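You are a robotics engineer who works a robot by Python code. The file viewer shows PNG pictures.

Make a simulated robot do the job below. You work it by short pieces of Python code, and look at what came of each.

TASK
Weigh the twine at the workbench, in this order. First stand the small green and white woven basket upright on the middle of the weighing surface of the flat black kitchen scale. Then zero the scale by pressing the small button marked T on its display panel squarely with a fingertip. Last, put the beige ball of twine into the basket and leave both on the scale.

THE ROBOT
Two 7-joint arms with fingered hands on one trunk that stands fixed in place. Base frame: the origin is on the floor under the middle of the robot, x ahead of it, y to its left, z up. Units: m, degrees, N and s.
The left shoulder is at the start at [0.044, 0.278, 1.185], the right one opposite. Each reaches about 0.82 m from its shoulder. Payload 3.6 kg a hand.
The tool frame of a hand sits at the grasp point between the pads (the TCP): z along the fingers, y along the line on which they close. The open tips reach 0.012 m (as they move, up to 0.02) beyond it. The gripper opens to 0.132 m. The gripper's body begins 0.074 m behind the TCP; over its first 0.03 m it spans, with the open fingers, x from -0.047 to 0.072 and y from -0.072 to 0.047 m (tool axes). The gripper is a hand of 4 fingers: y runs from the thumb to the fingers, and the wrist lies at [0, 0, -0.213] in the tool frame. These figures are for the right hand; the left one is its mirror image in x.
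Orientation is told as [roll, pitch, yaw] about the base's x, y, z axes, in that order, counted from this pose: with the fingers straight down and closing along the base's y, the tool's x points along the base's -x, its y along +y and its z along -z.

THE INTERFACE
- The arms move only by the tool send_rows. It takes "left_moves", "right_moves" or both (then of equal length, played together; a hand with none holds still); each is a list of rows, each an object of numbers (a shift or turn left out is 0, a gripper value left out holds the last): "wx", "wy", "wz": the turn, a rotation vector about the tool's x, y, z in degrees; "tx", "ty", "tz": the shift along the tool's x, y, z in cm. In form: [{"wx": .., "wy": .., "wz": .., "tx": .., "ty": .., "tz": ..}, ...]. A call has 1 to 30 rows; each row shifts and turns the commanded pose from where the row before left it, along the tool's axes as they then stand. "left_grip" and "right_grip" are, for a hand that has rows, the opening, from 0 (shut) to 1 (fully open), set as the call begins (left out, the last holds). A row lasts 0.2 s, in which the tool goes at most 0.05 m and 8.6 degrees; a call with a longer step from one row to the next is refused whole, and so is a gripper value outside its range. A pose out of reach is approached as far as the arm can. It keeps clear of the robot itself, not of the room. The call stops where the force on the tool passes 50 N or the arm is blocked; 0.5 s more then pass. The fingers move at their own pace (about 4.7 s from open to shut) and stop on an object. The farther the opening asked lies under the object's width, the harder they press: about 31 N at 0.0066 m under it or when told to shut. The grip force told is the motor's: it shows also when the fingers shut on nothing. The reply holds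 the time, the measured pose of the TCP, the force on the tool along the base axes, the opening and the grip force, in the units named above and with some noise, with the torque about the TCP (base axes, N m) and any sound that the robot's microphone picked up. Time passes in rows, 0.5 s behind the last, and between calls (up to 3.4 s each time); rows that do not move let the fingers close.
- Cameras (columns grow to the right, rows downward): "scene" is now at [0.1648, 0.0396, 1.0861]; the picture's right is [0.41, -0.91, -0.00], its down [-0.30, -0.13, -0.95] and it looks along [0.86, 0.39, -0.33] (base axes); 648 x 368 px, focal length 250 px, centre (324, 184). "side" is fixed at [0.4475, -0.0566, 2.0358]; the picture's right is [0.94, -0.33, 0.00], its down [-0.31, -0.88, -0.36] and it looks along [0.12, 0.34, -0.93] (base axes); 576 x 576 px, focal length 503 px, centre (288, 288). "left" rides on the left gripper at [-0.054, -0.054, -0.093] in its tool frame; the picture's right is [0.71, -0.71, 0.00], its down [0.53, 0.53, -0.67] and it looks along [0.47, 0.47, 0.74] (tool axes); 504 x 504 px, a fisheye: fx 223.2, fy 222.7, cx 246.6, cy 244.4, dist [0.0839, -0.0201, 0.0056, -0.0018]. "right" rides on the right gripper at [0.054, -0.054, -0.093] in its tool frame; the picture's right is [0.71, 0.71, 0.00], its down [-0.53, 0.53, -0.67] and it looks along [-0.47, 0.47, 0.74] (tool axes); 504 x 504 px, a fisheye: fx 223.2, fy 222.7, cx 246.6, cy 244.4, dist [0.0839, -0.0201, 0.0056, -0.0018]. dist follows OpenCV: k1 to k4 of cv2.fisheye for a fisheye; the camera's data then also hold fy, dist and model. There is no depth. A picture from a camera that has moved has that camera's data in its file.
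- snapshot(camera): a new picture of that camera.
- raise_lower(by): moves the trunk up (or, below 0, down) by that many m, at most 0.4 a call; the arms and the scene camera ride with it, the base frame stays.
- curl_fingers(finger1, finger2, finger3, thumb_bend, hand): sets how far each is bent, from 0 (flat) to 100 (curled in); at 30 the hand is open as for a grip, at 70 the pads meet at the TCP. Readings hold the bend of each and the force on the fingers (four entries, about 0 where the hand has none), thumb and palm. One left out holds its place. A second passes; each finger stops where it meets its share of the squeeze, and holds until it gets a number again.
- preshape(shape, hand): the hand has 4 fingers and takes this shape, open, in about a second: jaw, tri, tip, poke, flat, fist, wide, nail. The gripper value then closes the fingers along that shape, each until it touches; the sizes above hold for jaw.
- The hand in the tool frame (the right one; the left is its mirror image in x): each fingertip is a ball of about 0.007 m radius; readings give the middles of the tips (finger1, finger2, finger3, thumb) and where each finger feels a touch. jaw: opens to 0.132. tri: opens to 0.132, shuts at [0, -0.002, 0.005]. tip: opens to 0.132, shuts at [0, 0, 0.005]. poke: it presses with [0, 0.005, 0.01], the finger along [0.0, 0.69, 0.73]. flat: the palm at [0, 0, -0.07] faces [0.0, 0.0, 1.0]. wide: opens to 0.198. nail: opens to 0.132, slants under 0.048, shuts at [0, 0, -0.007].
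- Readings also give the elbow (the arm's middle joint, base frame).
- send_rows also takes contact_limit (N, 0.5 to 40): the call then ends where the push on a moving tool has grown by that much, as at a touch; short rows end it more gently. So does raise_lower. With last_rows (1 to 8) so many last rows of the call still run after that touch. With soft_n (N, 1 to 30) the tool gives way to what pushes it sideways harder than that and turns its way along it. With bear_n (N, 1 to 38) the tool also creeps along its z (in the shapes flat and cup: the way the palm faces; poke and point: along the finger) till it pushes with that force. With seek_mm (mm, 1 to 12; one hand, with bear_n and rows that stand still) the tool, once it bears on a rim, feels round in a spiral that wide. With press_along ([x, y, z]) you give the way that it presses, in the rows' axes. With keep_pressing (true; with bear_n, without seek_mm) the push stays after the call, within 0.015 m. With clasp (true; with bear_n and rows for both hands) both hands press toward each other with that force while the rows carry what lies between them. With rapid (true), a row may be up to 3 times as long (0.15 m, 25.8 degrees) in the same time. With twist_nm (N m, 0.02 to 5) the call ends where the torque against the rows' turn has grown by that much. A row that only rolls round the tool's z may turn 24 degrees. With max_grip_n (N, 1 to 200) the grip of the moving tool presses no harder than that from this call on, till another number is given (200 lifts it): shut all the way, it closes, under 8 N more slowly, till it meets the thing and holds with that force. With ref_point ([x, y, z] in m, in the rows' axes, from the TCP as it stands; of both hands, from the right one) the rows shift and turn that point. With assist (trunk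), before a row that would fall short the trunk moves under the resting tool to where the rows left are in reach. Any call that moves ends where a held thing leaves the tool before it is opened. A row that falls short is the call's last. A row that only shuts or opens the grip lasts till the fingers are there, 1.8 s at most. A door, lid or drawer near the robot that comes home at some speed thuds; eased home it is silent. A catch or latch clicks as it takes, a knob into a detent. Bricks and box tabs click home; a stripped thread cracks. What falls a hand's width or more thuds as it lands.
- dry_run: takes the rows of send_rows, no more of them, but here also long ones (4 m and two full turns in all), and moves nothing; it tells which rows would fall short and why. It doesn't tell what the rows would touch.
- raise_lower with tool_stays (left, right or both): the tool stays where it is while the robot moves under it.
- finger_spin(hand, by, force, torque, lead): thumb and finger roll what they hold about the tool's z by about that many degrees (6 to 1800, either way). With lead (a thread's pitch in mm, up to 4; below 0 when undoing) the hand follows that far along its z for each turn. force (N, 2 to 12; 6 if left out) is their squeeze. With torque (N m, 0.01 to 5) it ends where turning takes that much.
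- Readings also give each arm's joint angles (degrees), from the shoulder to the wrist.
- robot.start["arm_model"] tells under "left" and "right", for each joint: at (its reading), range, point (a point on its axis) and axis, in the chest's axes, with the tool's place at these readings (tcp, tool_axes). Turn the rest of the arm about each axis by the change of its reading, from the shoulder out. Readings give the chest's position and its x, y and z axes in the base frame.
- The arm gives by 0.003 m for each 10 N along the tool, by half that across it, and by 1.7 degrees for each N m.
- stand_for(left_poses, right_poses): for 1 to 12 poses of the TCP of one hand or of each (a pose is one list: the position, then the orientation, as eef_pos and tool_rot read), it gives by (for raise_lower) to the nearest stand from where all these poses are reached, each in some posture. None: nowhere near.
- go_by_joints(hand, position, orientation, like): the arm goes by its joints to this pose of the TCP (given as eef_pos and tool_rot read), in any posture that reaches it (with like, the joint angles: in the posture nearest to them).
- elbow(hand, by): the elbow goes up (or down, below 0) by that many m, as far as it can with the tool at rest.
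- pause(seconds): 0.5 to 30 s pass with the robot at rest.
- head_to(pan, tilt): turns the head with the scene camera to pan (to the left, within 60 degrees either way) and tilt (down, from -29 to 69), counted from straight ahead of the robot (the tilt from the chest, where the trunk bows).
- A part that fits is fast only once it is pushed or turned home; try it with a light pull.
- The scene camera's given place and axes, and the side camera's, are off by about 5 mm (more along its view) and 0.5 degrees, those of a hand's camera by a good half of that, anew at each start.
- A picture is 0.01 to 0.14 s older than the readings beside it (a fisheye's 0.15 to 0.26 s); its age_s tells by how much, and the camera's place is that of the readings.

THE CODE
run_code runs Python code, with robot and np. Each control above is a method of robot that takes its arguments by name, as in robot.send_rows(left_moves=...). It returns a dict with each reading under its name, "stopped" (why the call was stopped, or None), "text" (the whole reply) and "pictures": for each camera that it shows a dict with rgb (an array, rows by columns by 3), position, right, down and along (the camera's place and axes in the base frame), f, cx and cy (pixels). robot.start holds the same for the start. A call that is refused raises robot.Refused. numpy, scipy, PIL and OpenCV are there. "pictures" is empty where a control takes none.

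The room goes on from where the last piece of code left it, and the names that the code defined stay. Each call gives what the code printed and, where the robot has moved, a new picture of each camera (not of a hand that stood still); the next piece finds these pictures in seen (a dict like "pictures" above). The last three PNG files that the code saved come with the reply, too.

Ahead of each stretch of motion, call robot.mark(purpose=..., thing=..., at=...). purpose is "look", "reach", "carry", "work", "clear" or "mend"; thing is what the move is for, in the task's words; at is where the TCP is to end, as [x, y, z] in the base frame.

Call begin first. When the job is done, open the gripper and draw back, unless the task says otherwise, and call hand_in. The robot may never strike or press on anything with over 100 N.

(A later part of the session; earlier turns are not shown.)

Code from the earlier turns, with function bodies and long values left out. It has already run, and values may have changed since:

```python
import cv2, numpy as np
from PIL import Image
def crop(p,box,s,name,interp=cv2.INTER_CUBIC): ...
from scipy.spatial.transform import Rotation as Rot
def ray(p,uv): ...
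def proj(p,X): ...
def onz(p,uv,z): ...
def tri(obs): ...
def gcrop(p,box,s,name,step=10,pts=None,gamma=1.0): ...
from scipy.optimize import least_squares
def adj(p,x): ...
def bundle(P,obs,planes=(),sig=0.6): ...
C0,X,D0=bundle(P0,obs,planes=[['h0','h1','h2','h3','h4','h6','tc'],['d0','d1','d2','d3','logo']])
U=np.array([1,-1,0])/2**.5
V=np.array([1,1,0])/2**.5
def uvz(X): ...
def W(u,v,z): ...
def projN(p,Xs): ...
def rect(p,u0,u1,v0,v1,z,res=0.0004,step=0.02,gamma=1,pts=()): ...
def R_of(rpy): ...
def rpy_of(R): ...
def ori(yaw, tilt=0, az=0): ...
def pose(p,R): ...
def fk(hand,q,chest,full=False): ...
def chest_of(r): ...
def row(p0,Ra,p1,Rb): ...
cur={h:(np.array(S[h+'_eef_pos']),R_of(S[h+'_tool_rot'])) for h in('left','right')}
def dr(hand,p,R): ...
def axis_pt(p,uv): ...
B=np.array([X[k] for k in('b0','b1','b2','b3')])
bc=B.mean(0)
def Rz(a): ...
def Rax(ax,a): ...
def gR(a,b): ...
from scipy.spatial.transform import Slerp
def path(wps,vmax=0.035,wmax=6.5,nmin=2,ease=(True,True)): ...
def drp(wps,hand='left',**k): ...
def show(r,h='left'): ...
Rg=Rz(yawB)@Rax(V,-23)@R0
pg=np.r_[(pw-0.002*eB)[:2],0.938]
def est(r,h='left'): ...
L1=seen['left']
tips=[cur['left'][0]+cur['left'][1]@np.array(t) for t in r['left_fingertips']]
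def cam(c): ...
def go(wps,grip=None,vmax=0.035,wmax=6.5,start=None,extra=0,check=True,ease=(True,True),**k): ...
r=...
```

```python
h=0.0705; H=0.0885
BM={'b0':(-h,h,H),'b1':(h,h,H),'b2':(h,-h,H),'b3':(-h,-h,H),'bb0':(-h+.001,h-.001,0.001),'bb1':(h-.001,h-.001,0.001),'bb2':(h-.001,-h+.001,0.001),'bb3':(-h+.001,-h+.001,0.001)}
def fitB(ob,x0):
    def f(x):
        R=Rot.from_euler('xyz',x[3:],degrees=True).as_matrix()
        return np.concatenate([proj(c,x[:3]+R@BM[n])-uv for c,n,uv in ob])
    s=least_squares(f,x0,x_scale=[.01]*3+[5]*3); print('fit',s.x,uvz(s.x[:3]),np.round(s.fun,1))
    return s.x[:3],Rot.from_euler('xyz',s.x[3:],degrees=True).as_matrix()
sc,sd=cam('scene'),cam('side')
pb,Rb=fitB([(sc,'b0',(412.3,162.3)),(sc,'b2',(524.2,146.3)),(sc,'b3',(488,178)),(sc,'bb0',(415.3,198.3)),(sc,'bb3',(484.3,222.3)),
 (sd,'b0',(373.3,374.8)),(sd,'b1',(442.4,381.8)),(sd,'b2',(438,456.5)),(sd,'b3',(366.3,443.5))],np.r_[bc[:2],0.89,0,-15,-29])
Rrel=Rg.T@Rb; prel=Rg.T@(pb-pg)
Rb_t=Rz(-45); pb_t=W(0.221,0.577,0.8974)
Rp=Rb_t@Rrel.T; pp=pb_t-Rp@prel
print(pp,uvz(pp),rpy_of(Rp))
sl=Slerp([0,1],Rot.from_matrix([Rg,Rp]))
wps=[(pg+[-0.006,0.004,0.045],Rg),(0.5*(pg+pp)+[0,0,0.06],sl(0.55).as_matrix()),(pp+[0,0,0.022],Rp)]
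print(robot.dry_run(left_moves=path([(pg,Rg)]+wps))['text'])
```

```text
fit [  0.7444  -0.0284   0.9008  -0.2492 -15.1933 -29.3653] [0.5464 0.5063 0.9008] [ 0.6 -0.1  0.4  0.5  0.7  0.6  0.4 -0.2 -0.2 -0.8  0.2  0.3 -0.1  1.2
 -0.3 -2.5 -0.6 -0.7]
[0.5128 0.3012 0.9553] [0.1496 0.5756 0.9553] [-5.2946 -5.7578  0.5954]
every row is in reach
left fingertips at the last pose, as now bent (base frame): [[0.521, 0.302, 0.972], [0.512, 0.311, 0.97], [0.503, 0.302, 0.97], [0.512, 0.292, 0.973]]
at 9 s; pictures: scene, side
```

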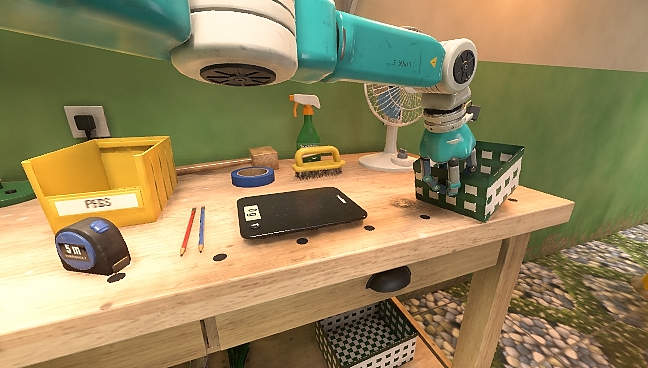

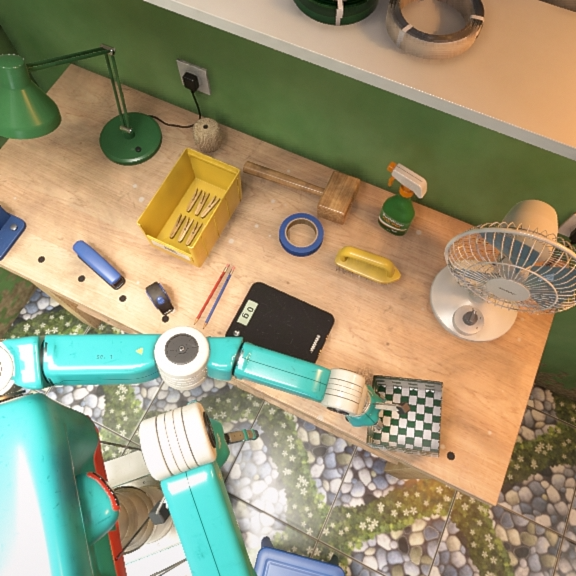

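```python
robot.mark(purpose='carry',thing='small green and white woven basket',at=pp.tolist())
r=go(wps,vmax=0.028,start=(pg,Rg))
```

```text
stopped: None uvz [0.149  0.5757 0.9769]
time: 12.5
left_eef_pos: [0.5124, 0.3017, 0.9769]
left_tool_rot: [-5.3, -5.8, 0.7]
left_ft_force: [-0.5, 0.1, -0.2]
left_moment: [0.03, 0.03, 0.03]
left_gripper_width: 0.0082
left_grip_force: 10.5
left_shape: jaw
left_bend: [69.0, 69.0, 69.0, 67.0]
left_finger forces: [9.0, 9.0, 7.6, 0.1, 6.9, 0.0]
left_fingertips: [[-0.0087, 0.0001, 0.0049], [0.0005, 0.0088, 0.0038], [0.0089, 0.0, 0.0058], [0.0004, -0.01, 0.0043]]
left_touch: [[-0.0064, 0.0024, 0.0041], [-0.0031, 0.0055, 0.0072], [0.0058, -0.0027, 0.0068], [0.0025, -0.0062, 0.0043]]
left_joint angles: [71.1, 65.3, -62.6, 95.4, -90.4, 83.3, -45.1]
left_elbow: [0.2631, 0.5042, 1.1835]
left joints allow a turn about the tool's z of: [120.0, -210.0]
trunk travel left (down, up): [-0.447, 0.229]
chest position: [0.0049, 0.0, 1.1692]
chest axes: [[0.9997, -0.0001, -0.0228], [0.0001, 1.0, 0.0], [0.0228, 0.0, 0.9997]]
head pan, tilt: [24.1, 18.9]
at 12 s; pictures: scene, left, side
```

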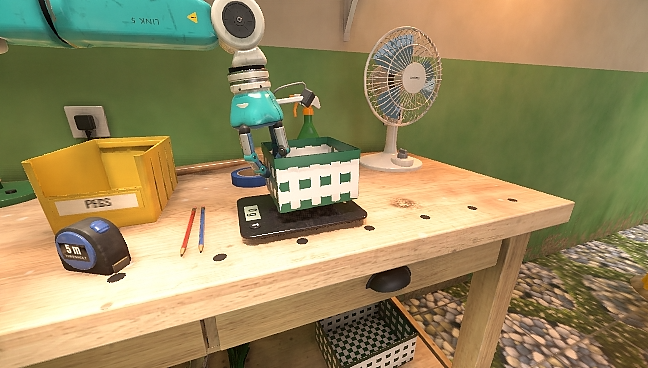

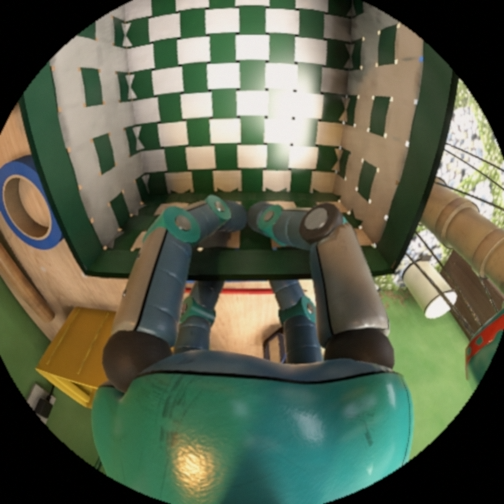

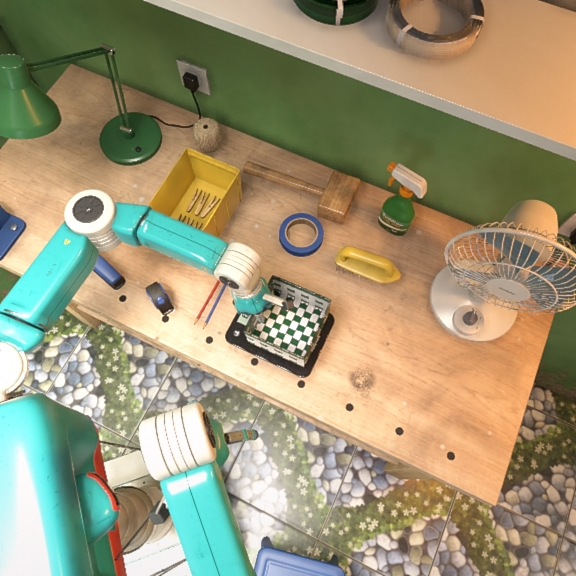

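```python
pts=[pb_t+[0,0,0.022]+Rb_t@np.array(v) for v in BM.values()]
gcrop(cam('scene'),(220,110,380,250),7,'a.png',pts=pts)
gcrop(cam('side'),(215,260,345,385),8,'b.png',pts=pts)
```

```text
at 12 s; pictures: a.png, b.png
```

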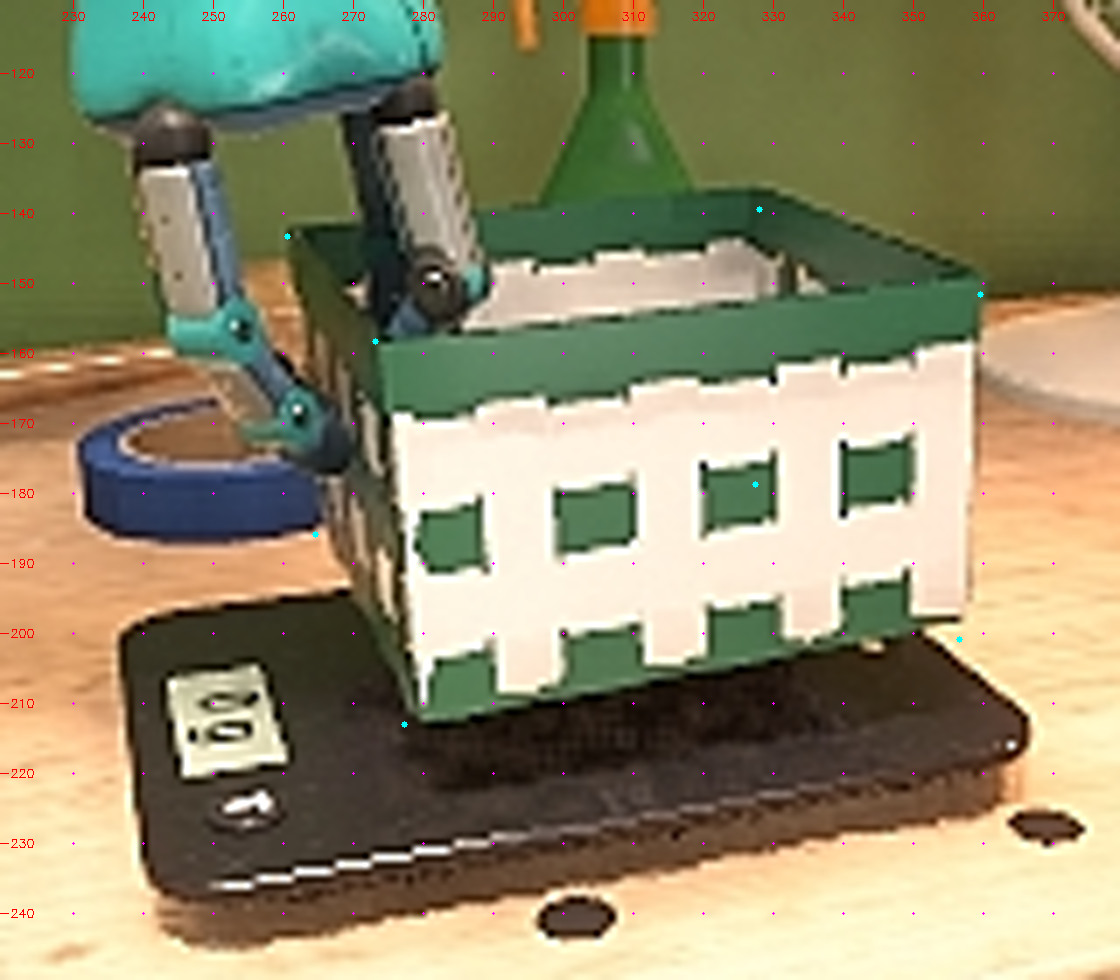

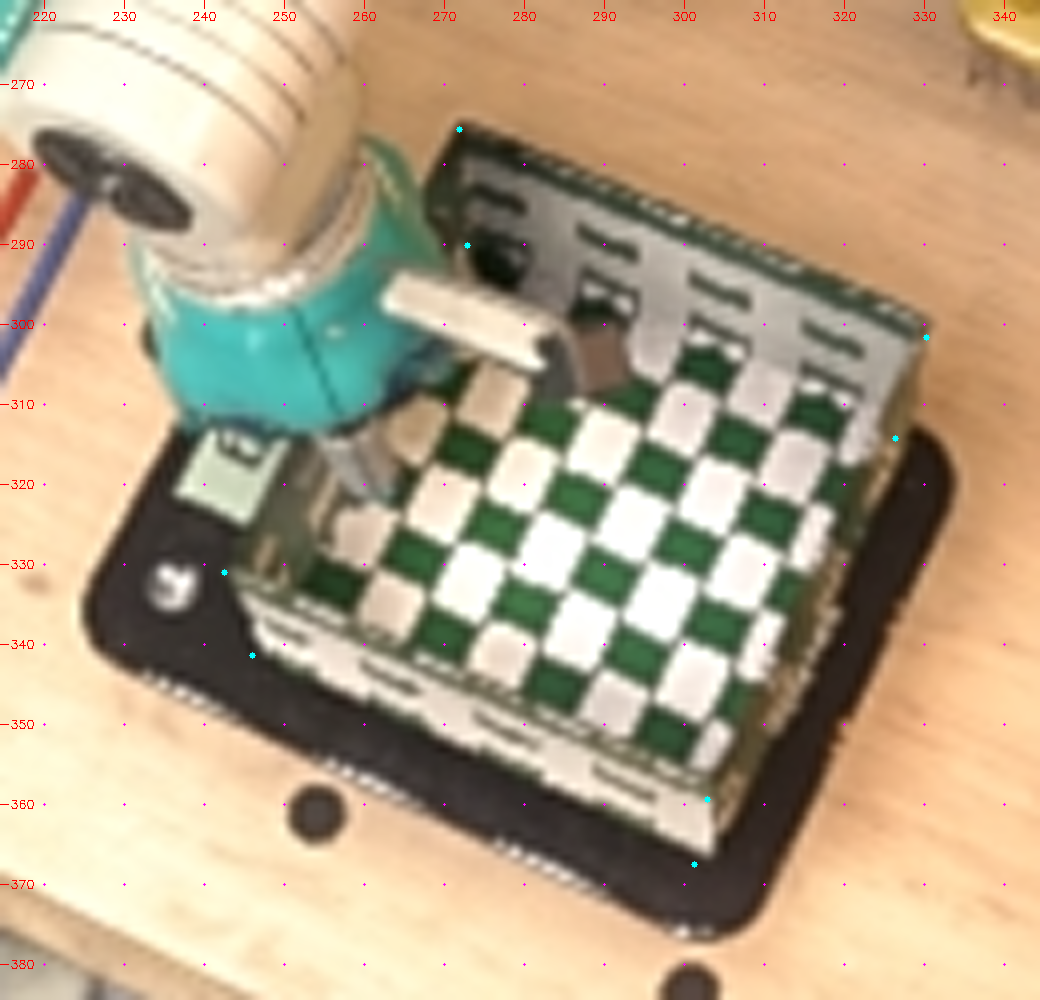

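```python
sc,sd=cam('scene'),cam('side')
pb,Rb=fitB([(sc,'b0',(260.5,142.3)),(sc,'b1',(328,136)),(sc,'b2',(359.8,148.7)),(sc,'b3',(274,158.2)),(sc,'bb2',(357.7,198)),(sc,'bb3',(279,212.8)),
 (sd,'b0',(272,274.3)),(sd,'b1',(331,300)),(sd,'b2',(303.3,358.6)),(sd,'b3',(243,331)),(sd,'bb2',(303.3,366.2))],np.r_[pb_t[:2],0.92,0,0,-45])
p_now=pp+[0,0,0.022]; R_now=Rp
Rrel=R_now.T@Rb; prel=R_now.T@(pb-p_now)
Rp=Rb_t@Rrel.T; pp=pb_t-Rp@prel; print(uvz(pp),rpy_of(Rp))
robot.mark(purpose='carry',thing='small green and white woven basket',at=pp.tolist())
rows=path([(p_now,R_now),(pp+[0,0,0.004],Rp)],vmax=0.005,ease=(False,False))
rows+=[row(pp,Rp,pp-[0,0,0.0015],Rp)]*6
r=robot.send_rows(left_moves=rows,contact_limit=2.5); show(r)
```

```text
fit [  0.5687   0.2515   0.9225   1.156   -1.8602 -44.7793] [0.2243 0.58   0.9225] [-0.  -0.3 -0.3  0.1 -0.1  0.2 -0.4  0.3 -0.1 -0.1  0.3 -0.6  0.2  0.6
 -0.2  0.1  0.3 -0.1  0.1 -0.1  0.   0.4]
[0.1482 0.5741 0.9547] [-4.7822 -3.6282  0.314 ]
stopped: stopped in row 9 (left hand): the force on the tool changed by as much as was asked; the commanded pose now lies on the row's line, as far along as the tool got uvz [0.1474 0.5736 0.9537]
time: 14.8
left_eef_pos: [0.5098, 0.3014, 0.9537]
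left_tool_rot: [-4.7, -3.6, 0.5]
left_ft_force: [0.0, -0.4, -0.4]
left_moment: [0.05, 0.01, -0.03]
left_gripper_width: 0.0083
left_grip_force: 10.1
left_shape: jaw
left_bend: [69.0, 69.0, 69.0, 67.0]
left_finger forces: [9.6, 9.4, 7.8, 0.0, 7.0, 0.0]
left_fingertips: [[-0.0098, -0.0006, 0.0039], [0.0005, 0.0088, 0.0038], [0.0089, 0.0, 0.0058], [0.0004, -0.01, 0.0043]]
left_touch: [[-0.006, 0.003, 0.0046], [-0.0028, 0.0063, 0.007], [0.0058, -0.0032, 0.0075], [0.0027, -0.0071, 0.0041]]
left_joint angles: [69.7, 63.7, -63.7, 93.8, -90.8, 83.1, -45.7]
left_elbow: [0.2676, 0.499, 1.1741]
left joints allow a turn about the tool's z of: [120.0, -210.0]
trunk travel left (down, up): [-0.447, 0.229]
chest position: [0.0047, 0.0001, 1.1692]
chest axes: [[0.9997, -0.0001, -0.0227], [0.0001, 1.0, -0.0001], [0.0227, 0.0001, 0.9997]]
head pan, tilt: [24.1, 18.9]
stopped in row 9 (left hand): the force on the tool changed by as much as was asked; the commanded pose now lies on the row's line, as far along as the tool got
at 15 s; pictures: scene, left, side
```

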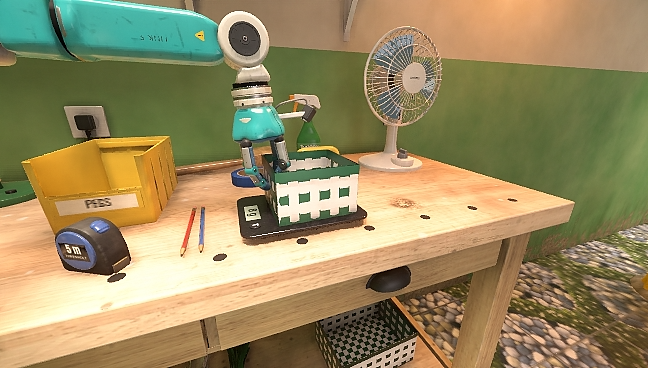

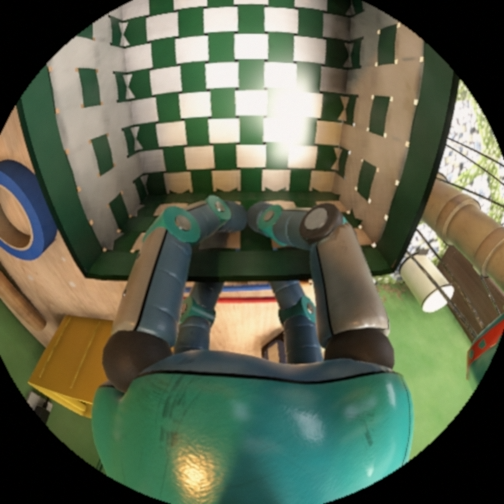

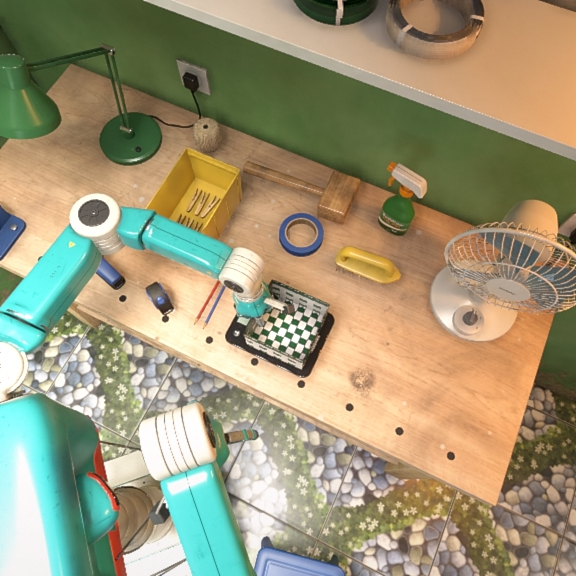

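```python
p0=cur['left'][0]
up=p0+[0,0,0.06]-0.004*U
robot.mark(purpose='clear',thing='small green and white woven basket',at=up.tolist())
r=robot.send_rows(left_moves=[{'tx':0.}],left_grip=0.3); show(r)
assert r['left_gripper_width']>0.03
def pressR(t): return Rax(V,-t)@R_of([0,0,45])
mid=W(0.10,0.535,1.012)
r=go([(up,Rp),(mid,pressR(22))],vmax=0.025,start=(p0,Rp))
robot.mark(purpose='reach',thing='button marked T',at=(X['T']+[0,0,0.01]).tolist())
r=robot.preshape(shape='poke',hand='left'); show(r)
```

```text
stopped: None uvz [0.1468 0.5736 0.9538]
time: 15.9
left_eef_pos: [0.5094, 0.3018, 0.9538]
left_tool_rot: [-4.9, -3.7, 0.5]
left_ft_force: [-0.7, -0.1, -0.2]
left_mean force: [0.07, 0.3, -0.14]
left_moment: [0.04, -0.02, -0.04]
left_gripper_width: 0.0397
left_grip_force: 0.0
left_shape: jaw
left_bend: [59.0, 59.0, 59.0, 58.0]
left_finger forces: [0.0, 0.0, 0.0, 0.0, 0.0, 0.0]
left_fingertips: [[-0.0255, -0.0005, 0.0054], [-0.0003, 0.0246, 0.0051], [0.0258, -0.0006, 0.0047], [-0.0006, -0.026, 0.0045]]
left_joint angles: [69.6, 63.8, -63.7, 93.7, -90.8, 83.0, -45.8]
left_elbow: [0.2683, 0.4991, 1.1765]
left joints allow a turn about the tool's z of: [120.0, -210.0]
trunk travel left (down, up): [-0.447, 0.229]
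chest position: [0.0048, 0.0, 1.1692]
chest axes: [[0.9997, 0.0, -0.0228], [0.0, 1.0, 0.0], [0.0228, 0.0, 0.9997]]
head pan, tilt: [24.1, 18.9]
stopped: None uvz [0.1002 0.5348 1.0122]
time: 18.8
left_eef_pos: [0.449, 0.3073, 1.0122]
left_tool_rot: [-21.8, 0.1, 45.0]
left_ft_force: [0.0, -0.6, 1.0]
left_moment: [0.01, 0.0, -0.01]
left_gripper_width: 0.039
left_grip_force: 0.1
left_shape: jaw
left_bend: [58.0, 58.0, 58.0, 59.0]
left_finger forces: [0.0, 0.1, 0.1, 0.1, 0.0, 0.0]
left_fingertips: [[-0.0267, 0.0, 0.0054], [-0.0006, 0.0258, 0.0053], [0.0272, 0.0001, 0.005], [-0.0001, -0.0264, 0.006]]
left_joint angles: [61.9, 84.0, -53.9, 117.9, -85.8, 68.3, 3.9]
left_elbow: [0.1793, 0.5642, 1.2077]
left joints allow a turn about the tool's z of: [170.0, -160.0]
trunk travel left (down, up): [-0.447, 0.229]
chest position: [0.0047, 0.0001, 1.1692]
chest axes: [[0.9997, 0.0, -0.0227], [0.0, 1.0, -0.0001], [0.0227, 0.0001, 0.9997]]
head pan, tilt: [24.1, 18.9]
stopped: None uvz [0.1002 0.5348 1.0121]
time: 20.4
left_eef_pos: [0.449, 0.3073, 1.0121]
left_tool_rot: [-21.7, 0.0, 44.9]
left_ft_force: [-0.1, -0.5, -0.3]
left_moment: [-0.01, 0.0, -0.02]
left_gripper_width: 0.0
left_grip_force: 0.0
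left_shape: poke
left_bend: [77.0, 77.0, 77.0, 92.0]
left_finger forces: [0.0, 0.1, 0.0, 0.0, 0.0, 0.0]
left_fingertips: [[-0.0187, -0.0003, -0.0265], [-0.0002, 0.0187, -0.0262], [0.018, 0.0003, -0.0257], [-0.0003, 0.0002, 0.0051]]
left_joint angles: [61.9, 83.9, -54.0, 117.8, -85.7, 68.4, 3.7]
left_elbow: [0.1793, 0.5642, 1.2077]
trunk travel left (down, up): [-0.447, 0.229]
chest position: [0.0047, 0.0001, 1.1692]
chest axes: [[0.9997, 0.0, -0.0227], [0.0, 1.0, -0.0001], [0.0227, 0.0001, 0.9997]]
head pan, tilt: [24.1, 18.9]
at 20 s; pictures: scene, left, side
```

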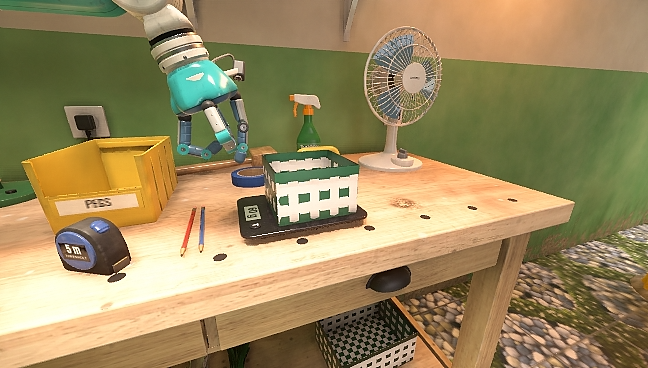

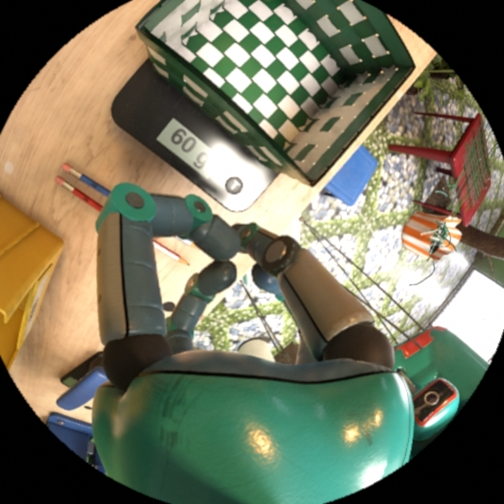

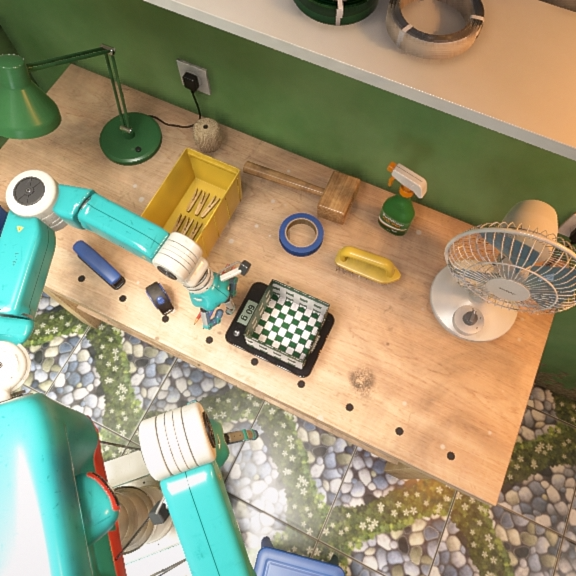

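```python
tips=[cur['left'][0]+cur['left'][1]@np.array(t) for t in r['left_fingertips']]
L2=seen['left']
gcrop(L2,(150,100,320,300),6,'a.png',pts=[X[k] for k in('T','d0','d1','d2','d3')]+tips)
pts=[pb_t+Rb_t@np.array(v) for v in BM.values()]
gcrop(cam('scene'),(160,50,380,250),5,'b.png',pts=pts+tips)
Image.fromarray(rect(cam('side'),0.06,0.35,0.45,0.70,0.8974,gamma=.6)).save('c.png')
```

```text
at 20 s; pictures: a.png, b.png, c.png
```

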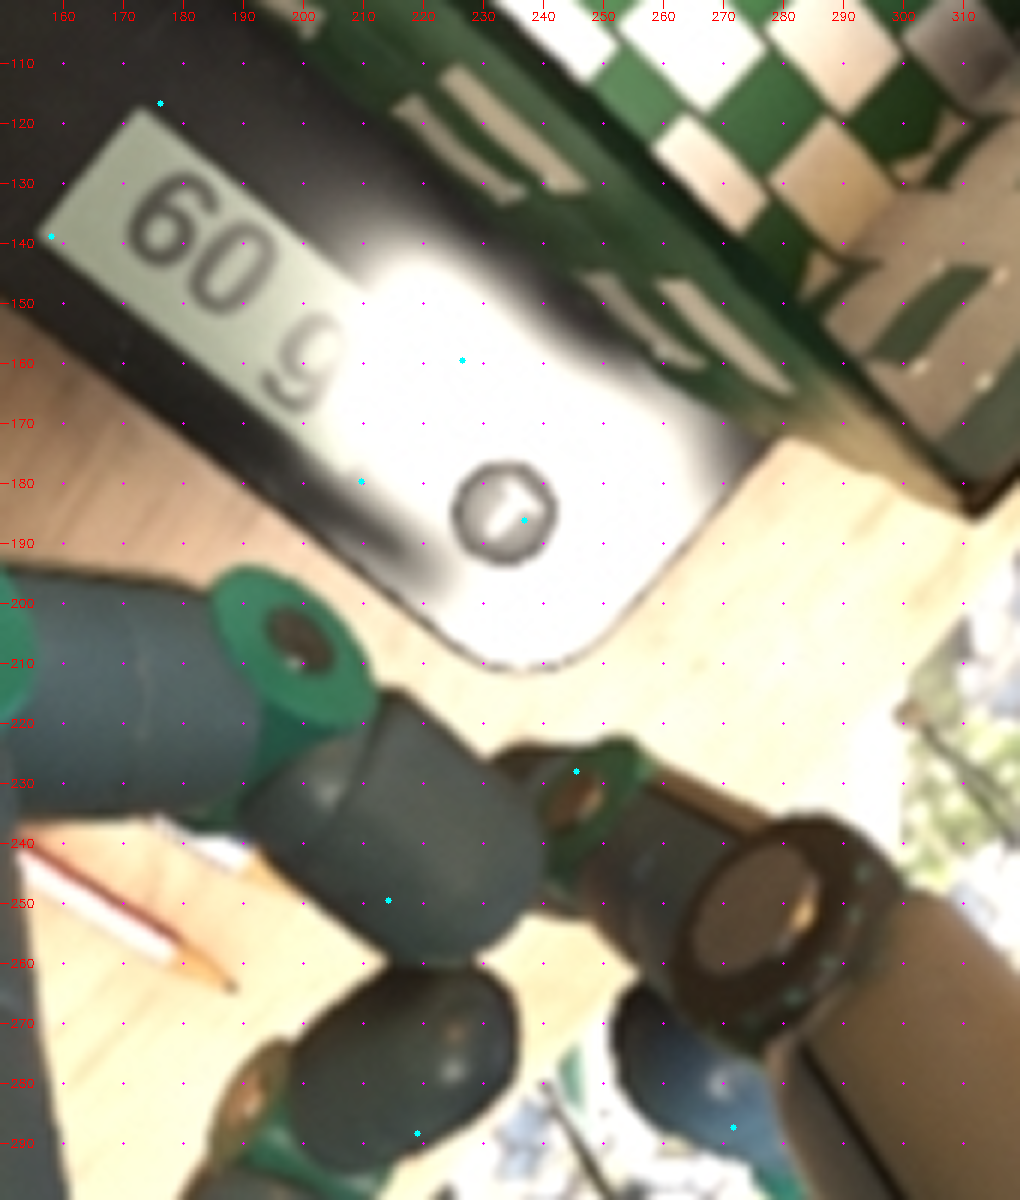

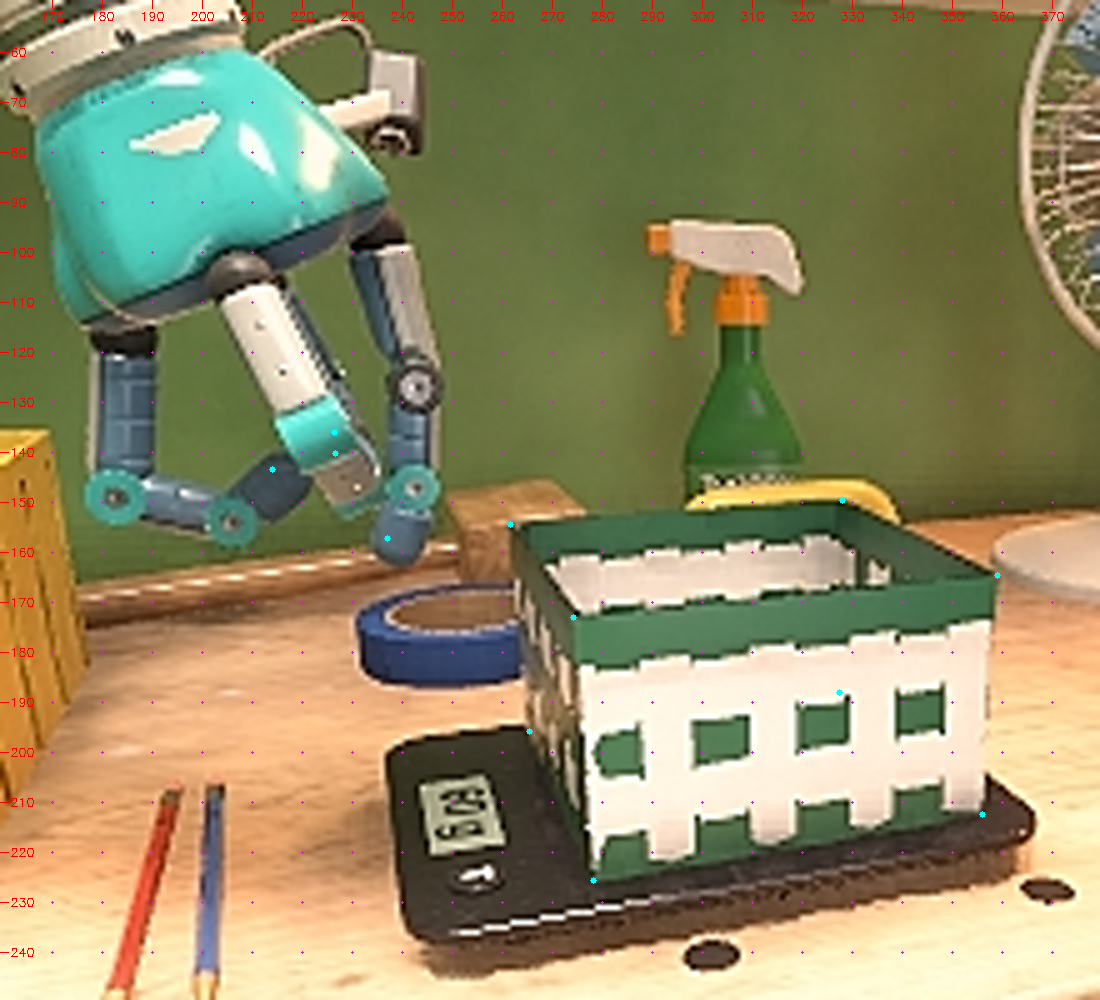

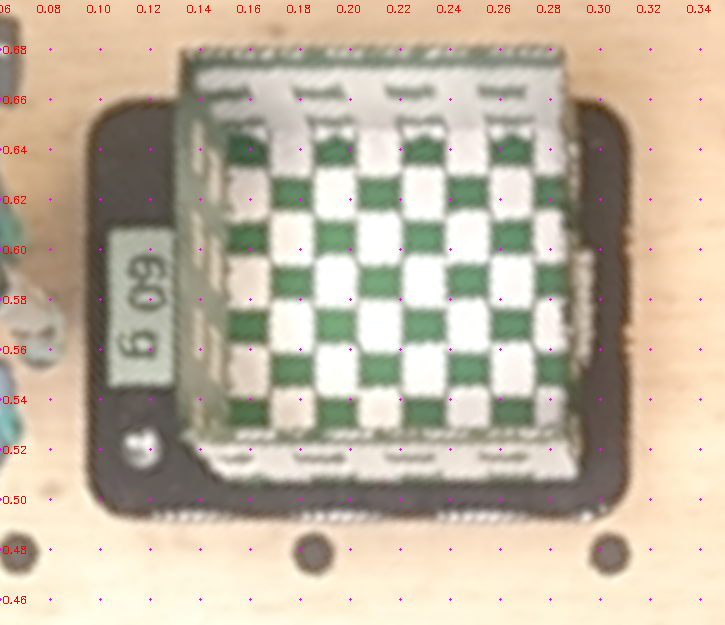

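```python
def onv(p,uv,v):
    o,d=ray(p,uv); return o+d*(v-o@V)/(d@V)
sc=cam('scene')
tp=uvz(onv(sc,(239.3,157.2),0.5348))
for n,uv in dict(tip=(239.3,157.2),j2=(206,153.8),j1=(182.3,148.8),tk2=(242.7,147),tk1=(243,126.7)).items():
    q=uvz(onv(sc,uv,0.5348))-tp
    print(n,q,[round(q[2]*np.cos(np.radians(a))+q[0]*np.sin(np.radians(a)),4) for a in (6,8,10,12)])
print(tp,uvz(tips[3]))
Th=onz(L2,(233.6,184.8),0.899); print(uvz(Th),uvz(X['T']))
T=0.7*Th+0.3*X['T']; T[2]=0.8997
Rt=pressR(30)
tipc=np.array([0,0,0.005])
def tcp_for(h): return T+[0,0,0.007+h]-Rt@tipc
r=go([(tcp_for(0.012),Rt)],vmax=0.022,start=(mid,pressR(22)))
tips=[cur['left'][0]+cur['left'][1]@np.array(t) for t in r['left_fingertips']]; print(uvz(tips[3]),uvz(T))
```

```text
tip [0. 0. 0.] [np.float64(0.0), np.float64(0.0), np.float64(0.0), np.float64(0.0)]
j2 [-0.0442  0.      0.0084] [np.float64(0.0037), np.float64(0.0021), np.float64(0.0006), np.float64(-0.001)]
j1 [-0.0726 -0.      0.0174] [np.float64(0.0097), np.float64(0.0071), np.float64(0.0045), np.float64(0.0019)]
tk2 [0.0063 0.     0.0149] [np.float64(0.0154), np.float64(0.0156), np.float64(0.0157), np.float64(0.0158)]
tk1 [0.0096 0.     0.0441] [np.float64(0.0449), np.float64(0.045), np.float64(0.0451), np.float64(0.0452)]
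[0.105  0.5348 1.0073] [0.1019 0.5351 1.0073]
[0.1153 0.525  0.899 ] [0.1165 0.5216 0.8997]
stopped: None uvz [0.1119 0.524  0.9232]
time: 22.1
left_eef_pos: [0.4496, 0.2914, 0.9232]
left_tool_rot: [-30.0, -0.1, 44.9]
left_ft_force: [0.4, 0.3, 1.1]
left_moment: [0.03, -0.03, -0.01]
left_gripper_width: 0.0
left_grip_force: 0.1
left_shape: poke
left_bend: [77.0, 77.0, 76.0, 90.0]
left_finger forces: [0.1, 0.0, 0.0, 0.0, 0.0, 0.0]
left_fingertips: [[-0.0193, -0.0003, -0.027], [0.0001, 0.0186, -0.0275], [0.02, 0.0006, -0.0271], [-0.0003, 0.0002, 0.0051]]
left_joint angles: [49.8, 81.4, -58.8, 120.1, -100.8, 49.0, 6.8]
left_elbow: [0.1693, 0.565, 1.1697]
left joints allow a turn about the tool's z of: [180.0, -170.0]
trunk travel left (down, up): [-0.447, 0.229]
chest position: [0.0048, 0.0001, 1.1709]
chest axes: [[0.9998, 0.0, -0.0224], [0.0, 1.0, 0.0], [0.0224, 0.0, 0.9998]]
head pan, tilt: [24.1, 18.9]
[0.1142 0.5243 0.9187] [0.1157 0.5239 0.8997]
at 22 s; pictures: scene, left, side
```

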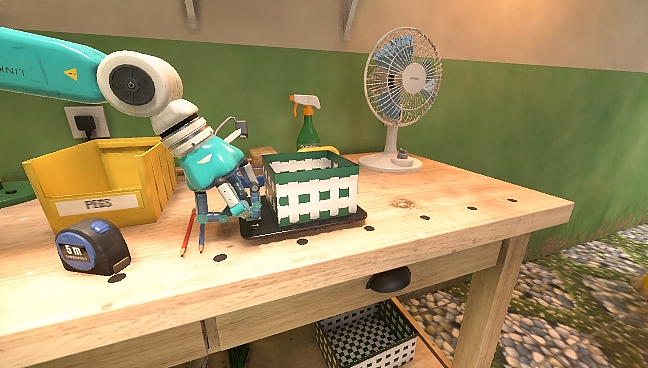

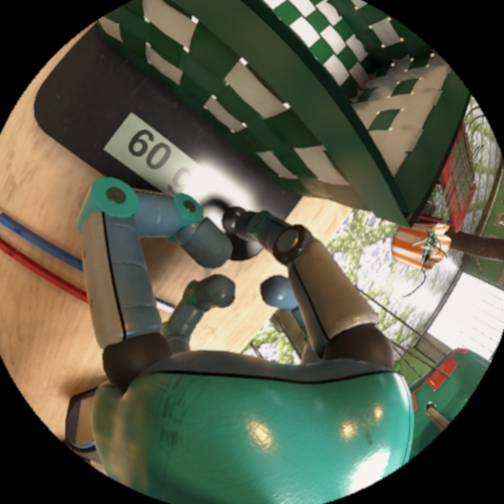

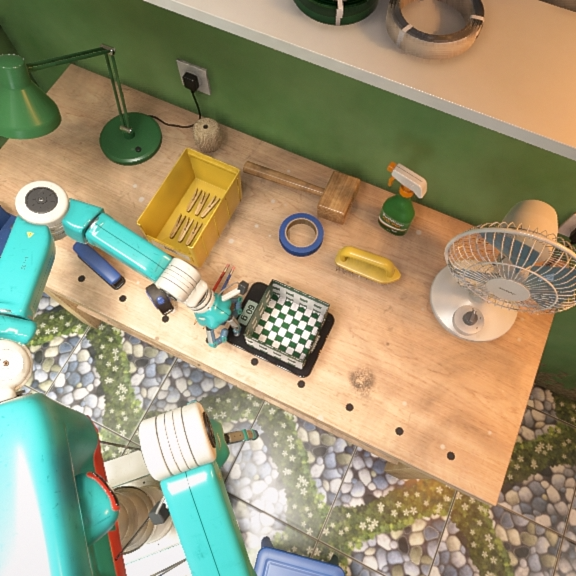

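```python
L3=seen['left']
gcrop(L3,(150,130,320,300),6,'a.png',pts=[T,tips[3]])
gcrop(cam('scene'),(180,160,300,260),9,'b.png',pts=[T,tips[3]],gamma=.7)
gcrop(cam('side'),(180,280,270,360),10,'c.png',pts=[T,tips[3]],gamma=.7)
```

```text
at 22 s; pictures: a.png, b.png, c.png
```

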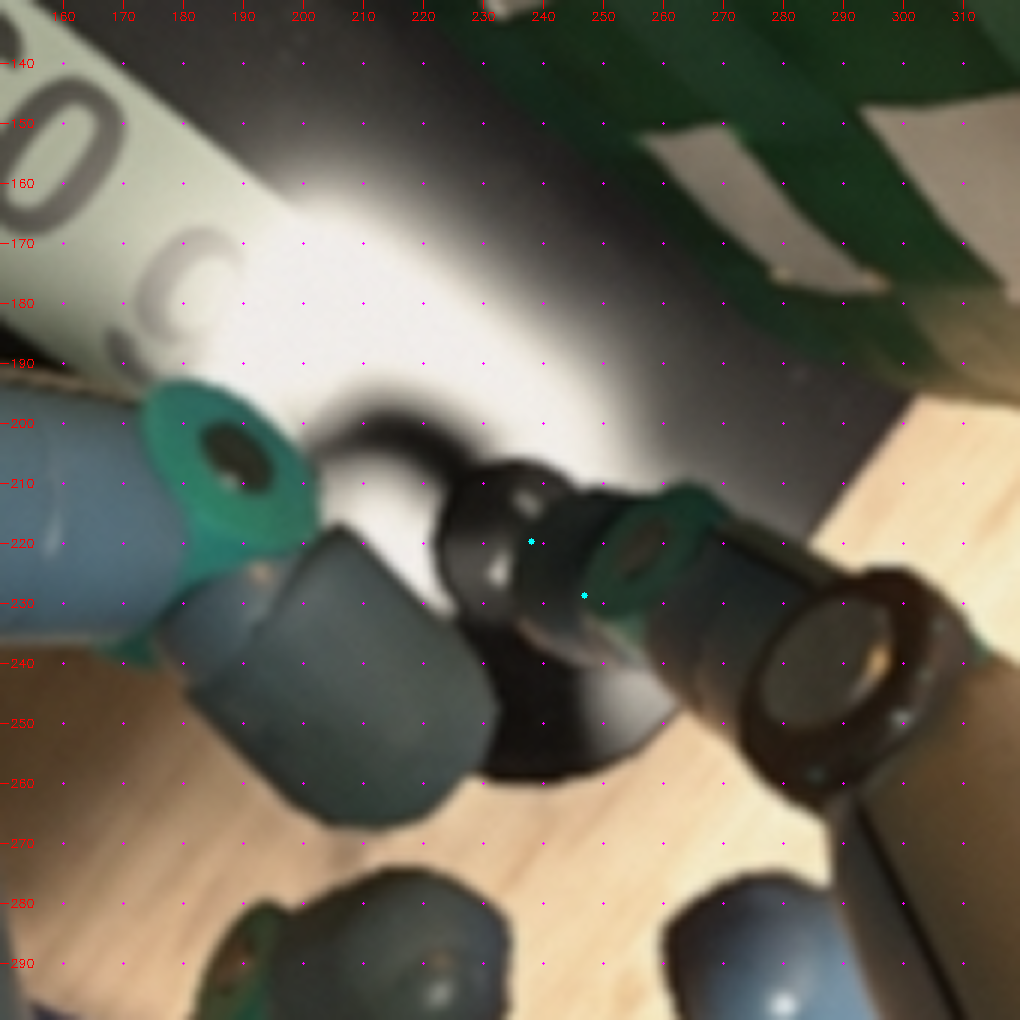

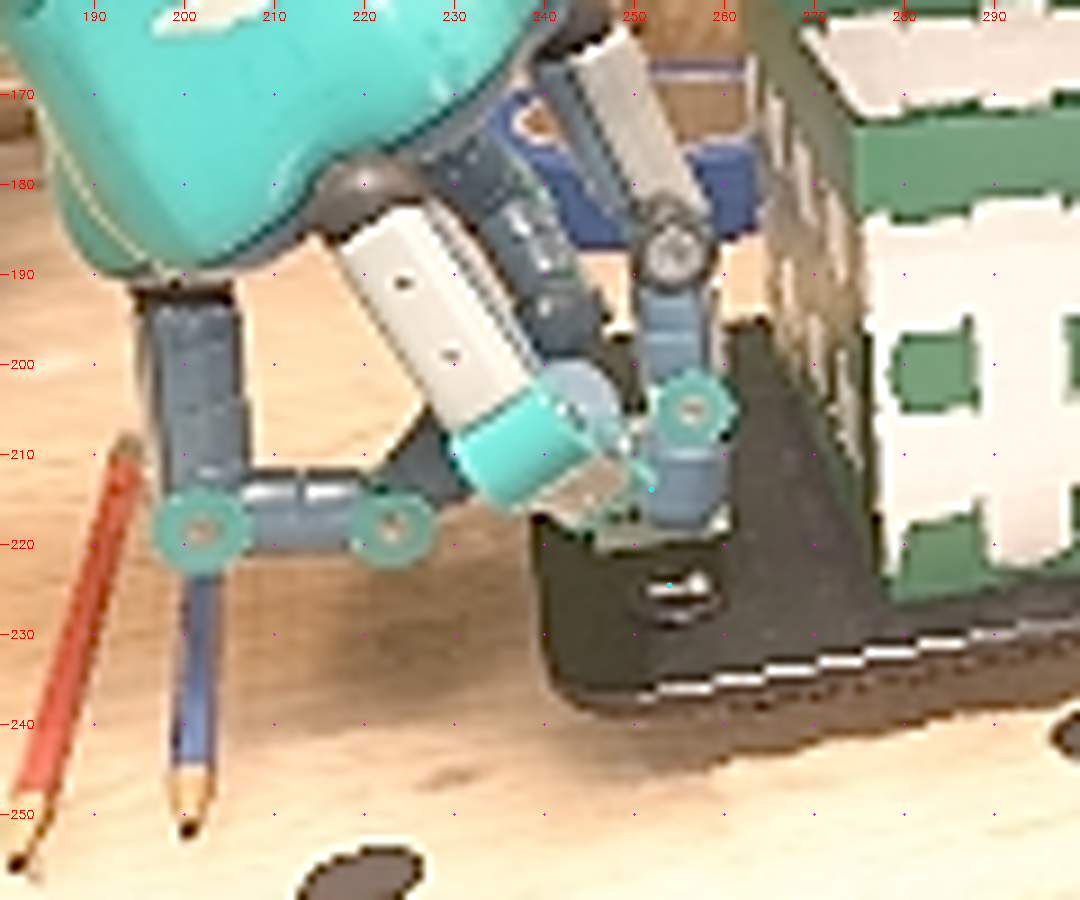

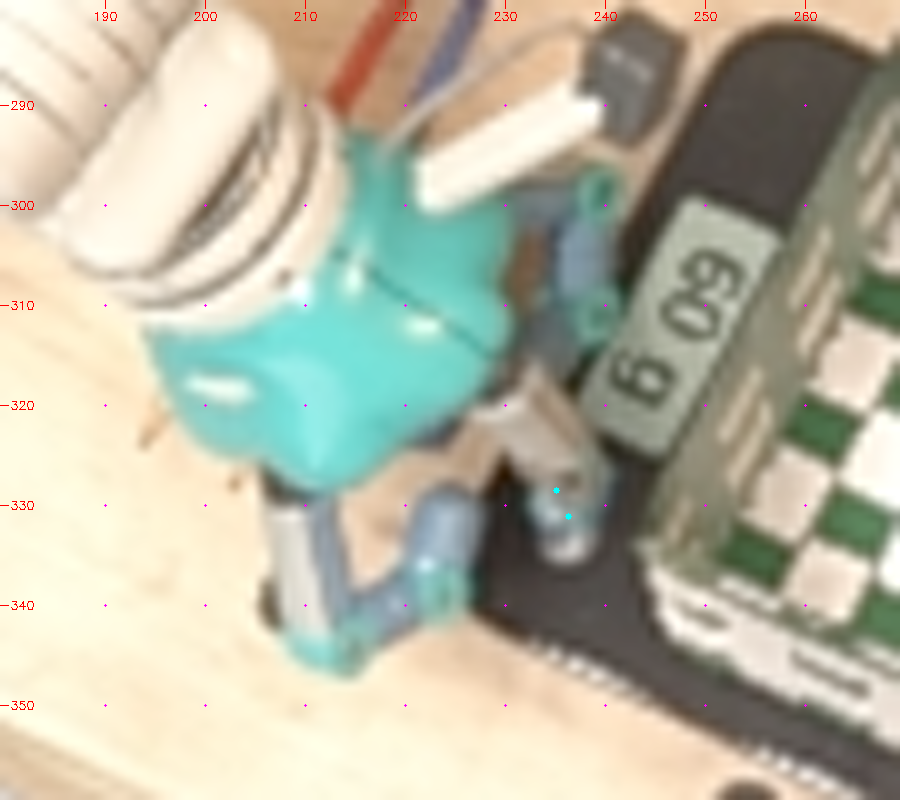

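```python
p0=tcp_for(0.012); off=-0.002*U-0.001*V
robot.mark(purpose='work',thing='button marked T',at=(tcp_for(-0.001)+off).tolist())
rows=path([(p0,Rt),(tcp_for(0.003)+off,Rt)],vmax=0.0045,ease=(False,False))
rows+=[row(p0,Rt,p0-[0,0,0.0012],Rt)]*10
rows+=[{'tx':0.},row(p0,Rt,p0+[0,0,0.007],Rt),row(p0,Rt,p0+[0,0,0.012],Rt),row(p0,Rt,p0+[0,0,0.011],Rt)]
r=robot.send_rows(left_moves=rows,contact_limit=4.5,last_rows=4); show(r)
```

```text
stopped: None uvz [0.1097 0.5228 0.9392]
time: 25.8
left_eef_pos: [0.4473, 0.2921, 0.9392]
left_tool_rot: [-30.0, 0.0, 44.9]
left_ft_force: [0.1, -0.3, 0.7]
left_moment: [-0.01, -0.01, -0.02]
left_gripper_width: 0.0
left_grip_force: 0.1
left_shape: poke
left_bend: [77.0, 77.0, 76.0, 88.0]
left_finger forces: [0.0, 0.0, 0.0, 0.0, 0.1, 0.1]
left_fingertips: [[-0.0193, -0.0003, -0.027], [0.0001, 0.0186, -0.0275], [0.02, 0.0006, -0.0271], [-0.0003, 0.0002, 0.0051]]
left_joint angles: [50.6, 82.7, -57.2, 121.2, -98.6, 50.5, 6.6]
left_elbow: [0.1683, 0.5683, 1.1773]
left joints allow a turn about the tool's z of: [180.0, -170.0]
a touch in row 10; it went on from row 14
trunk travel left (down, up): [-0.448, 0.228]
chest position: [0.0048, 0.0002, 1.1709]
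chest axes: [[0.9997, 0.0, -0.0224], [0.0, 1.0, 0.0], [0.0224, 0.0, 0.9997]]
head pan, tilt: [24.1, 18.9]
heard: click
at 26 s; pictures: scene, left, side
```

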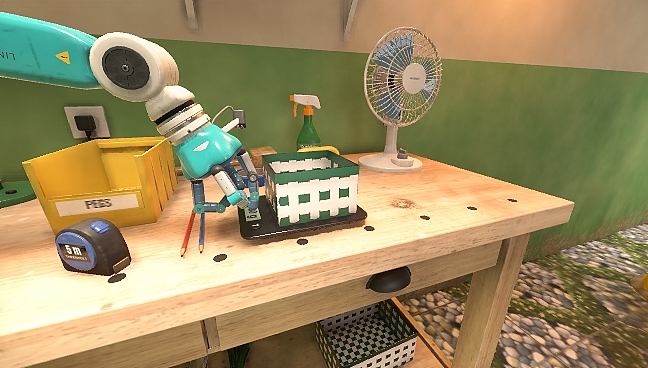

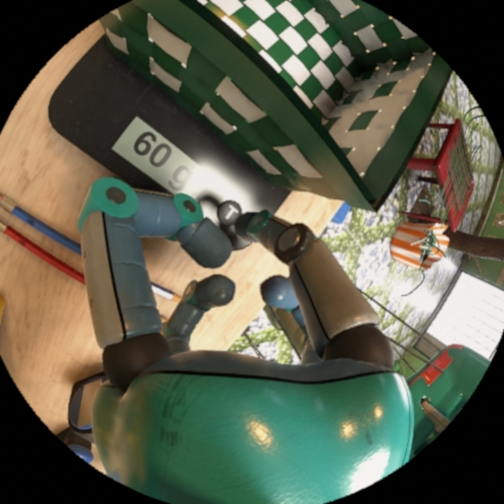

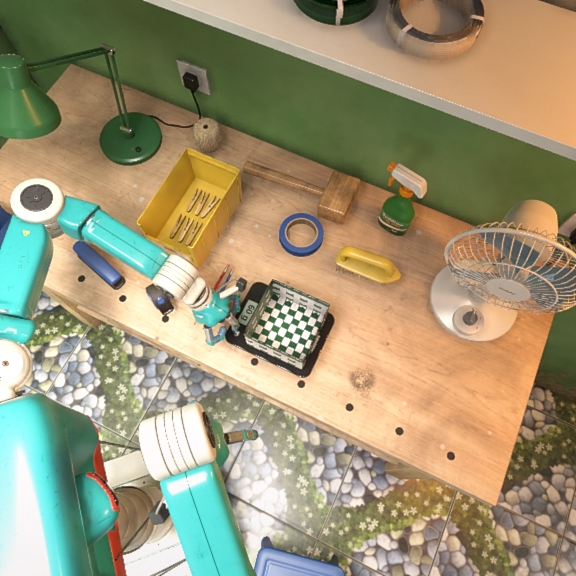

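```python
r=robot.pause(seconds=1.0); show(r)
s=robot.snapshot(camera='left'); gcrop(s['pictures']['left'],(80,90,280,260),4,'a.png',step=50)
```

```text
stopped: None uvz [0.1098 0.5226 0.9389]
time: 26.8
left_eef_pos: [0.4472, 0.2919, 0.9389]
left_tool_rot: [-30.0, 0.0, 44.9]
left_ft_force: [0.0, 1.0, 0.2]
left_mean force: [-0.11, -0.17, 0.01]
left_moment: [-0.04, 0.0, 0.0]
left_gripper_width: 0.0
left_grip_force: 0.1
left_shape: poke
left_bend: [77.0, 77.0, 76.0, 88.0]
left_finger forces: [0.0, 0.0, 0.0, 0.0, 0.0, 0.0]
left_fingertips: [[-0.0193, -0.0003, -0.027], [0.0001, 0.0186, -0.0275], [0.02, 0.0006, -0.0271], [-0.0003, 0.0002, 0.0051]]
left_joint angles: [50.6, 82.7, -57.3, 121.2, -98.6, 50.5, 6.6]
left_elbow: [0.1683, 0.5683, 1.1773]
trunk travel left (down, up): [-0.448, 0.228]
chest position: [0.0048, 0.0002, 1.171]
chest axes: [[0.9997, 0.0, -0.0224], [0.0, 1.0, -0.0001], [0.0224, 0.0001, 0.9997]]
head pan, tilt: [24.1, 18.9]
at 27 s; pictures: scene, side, a.png
```

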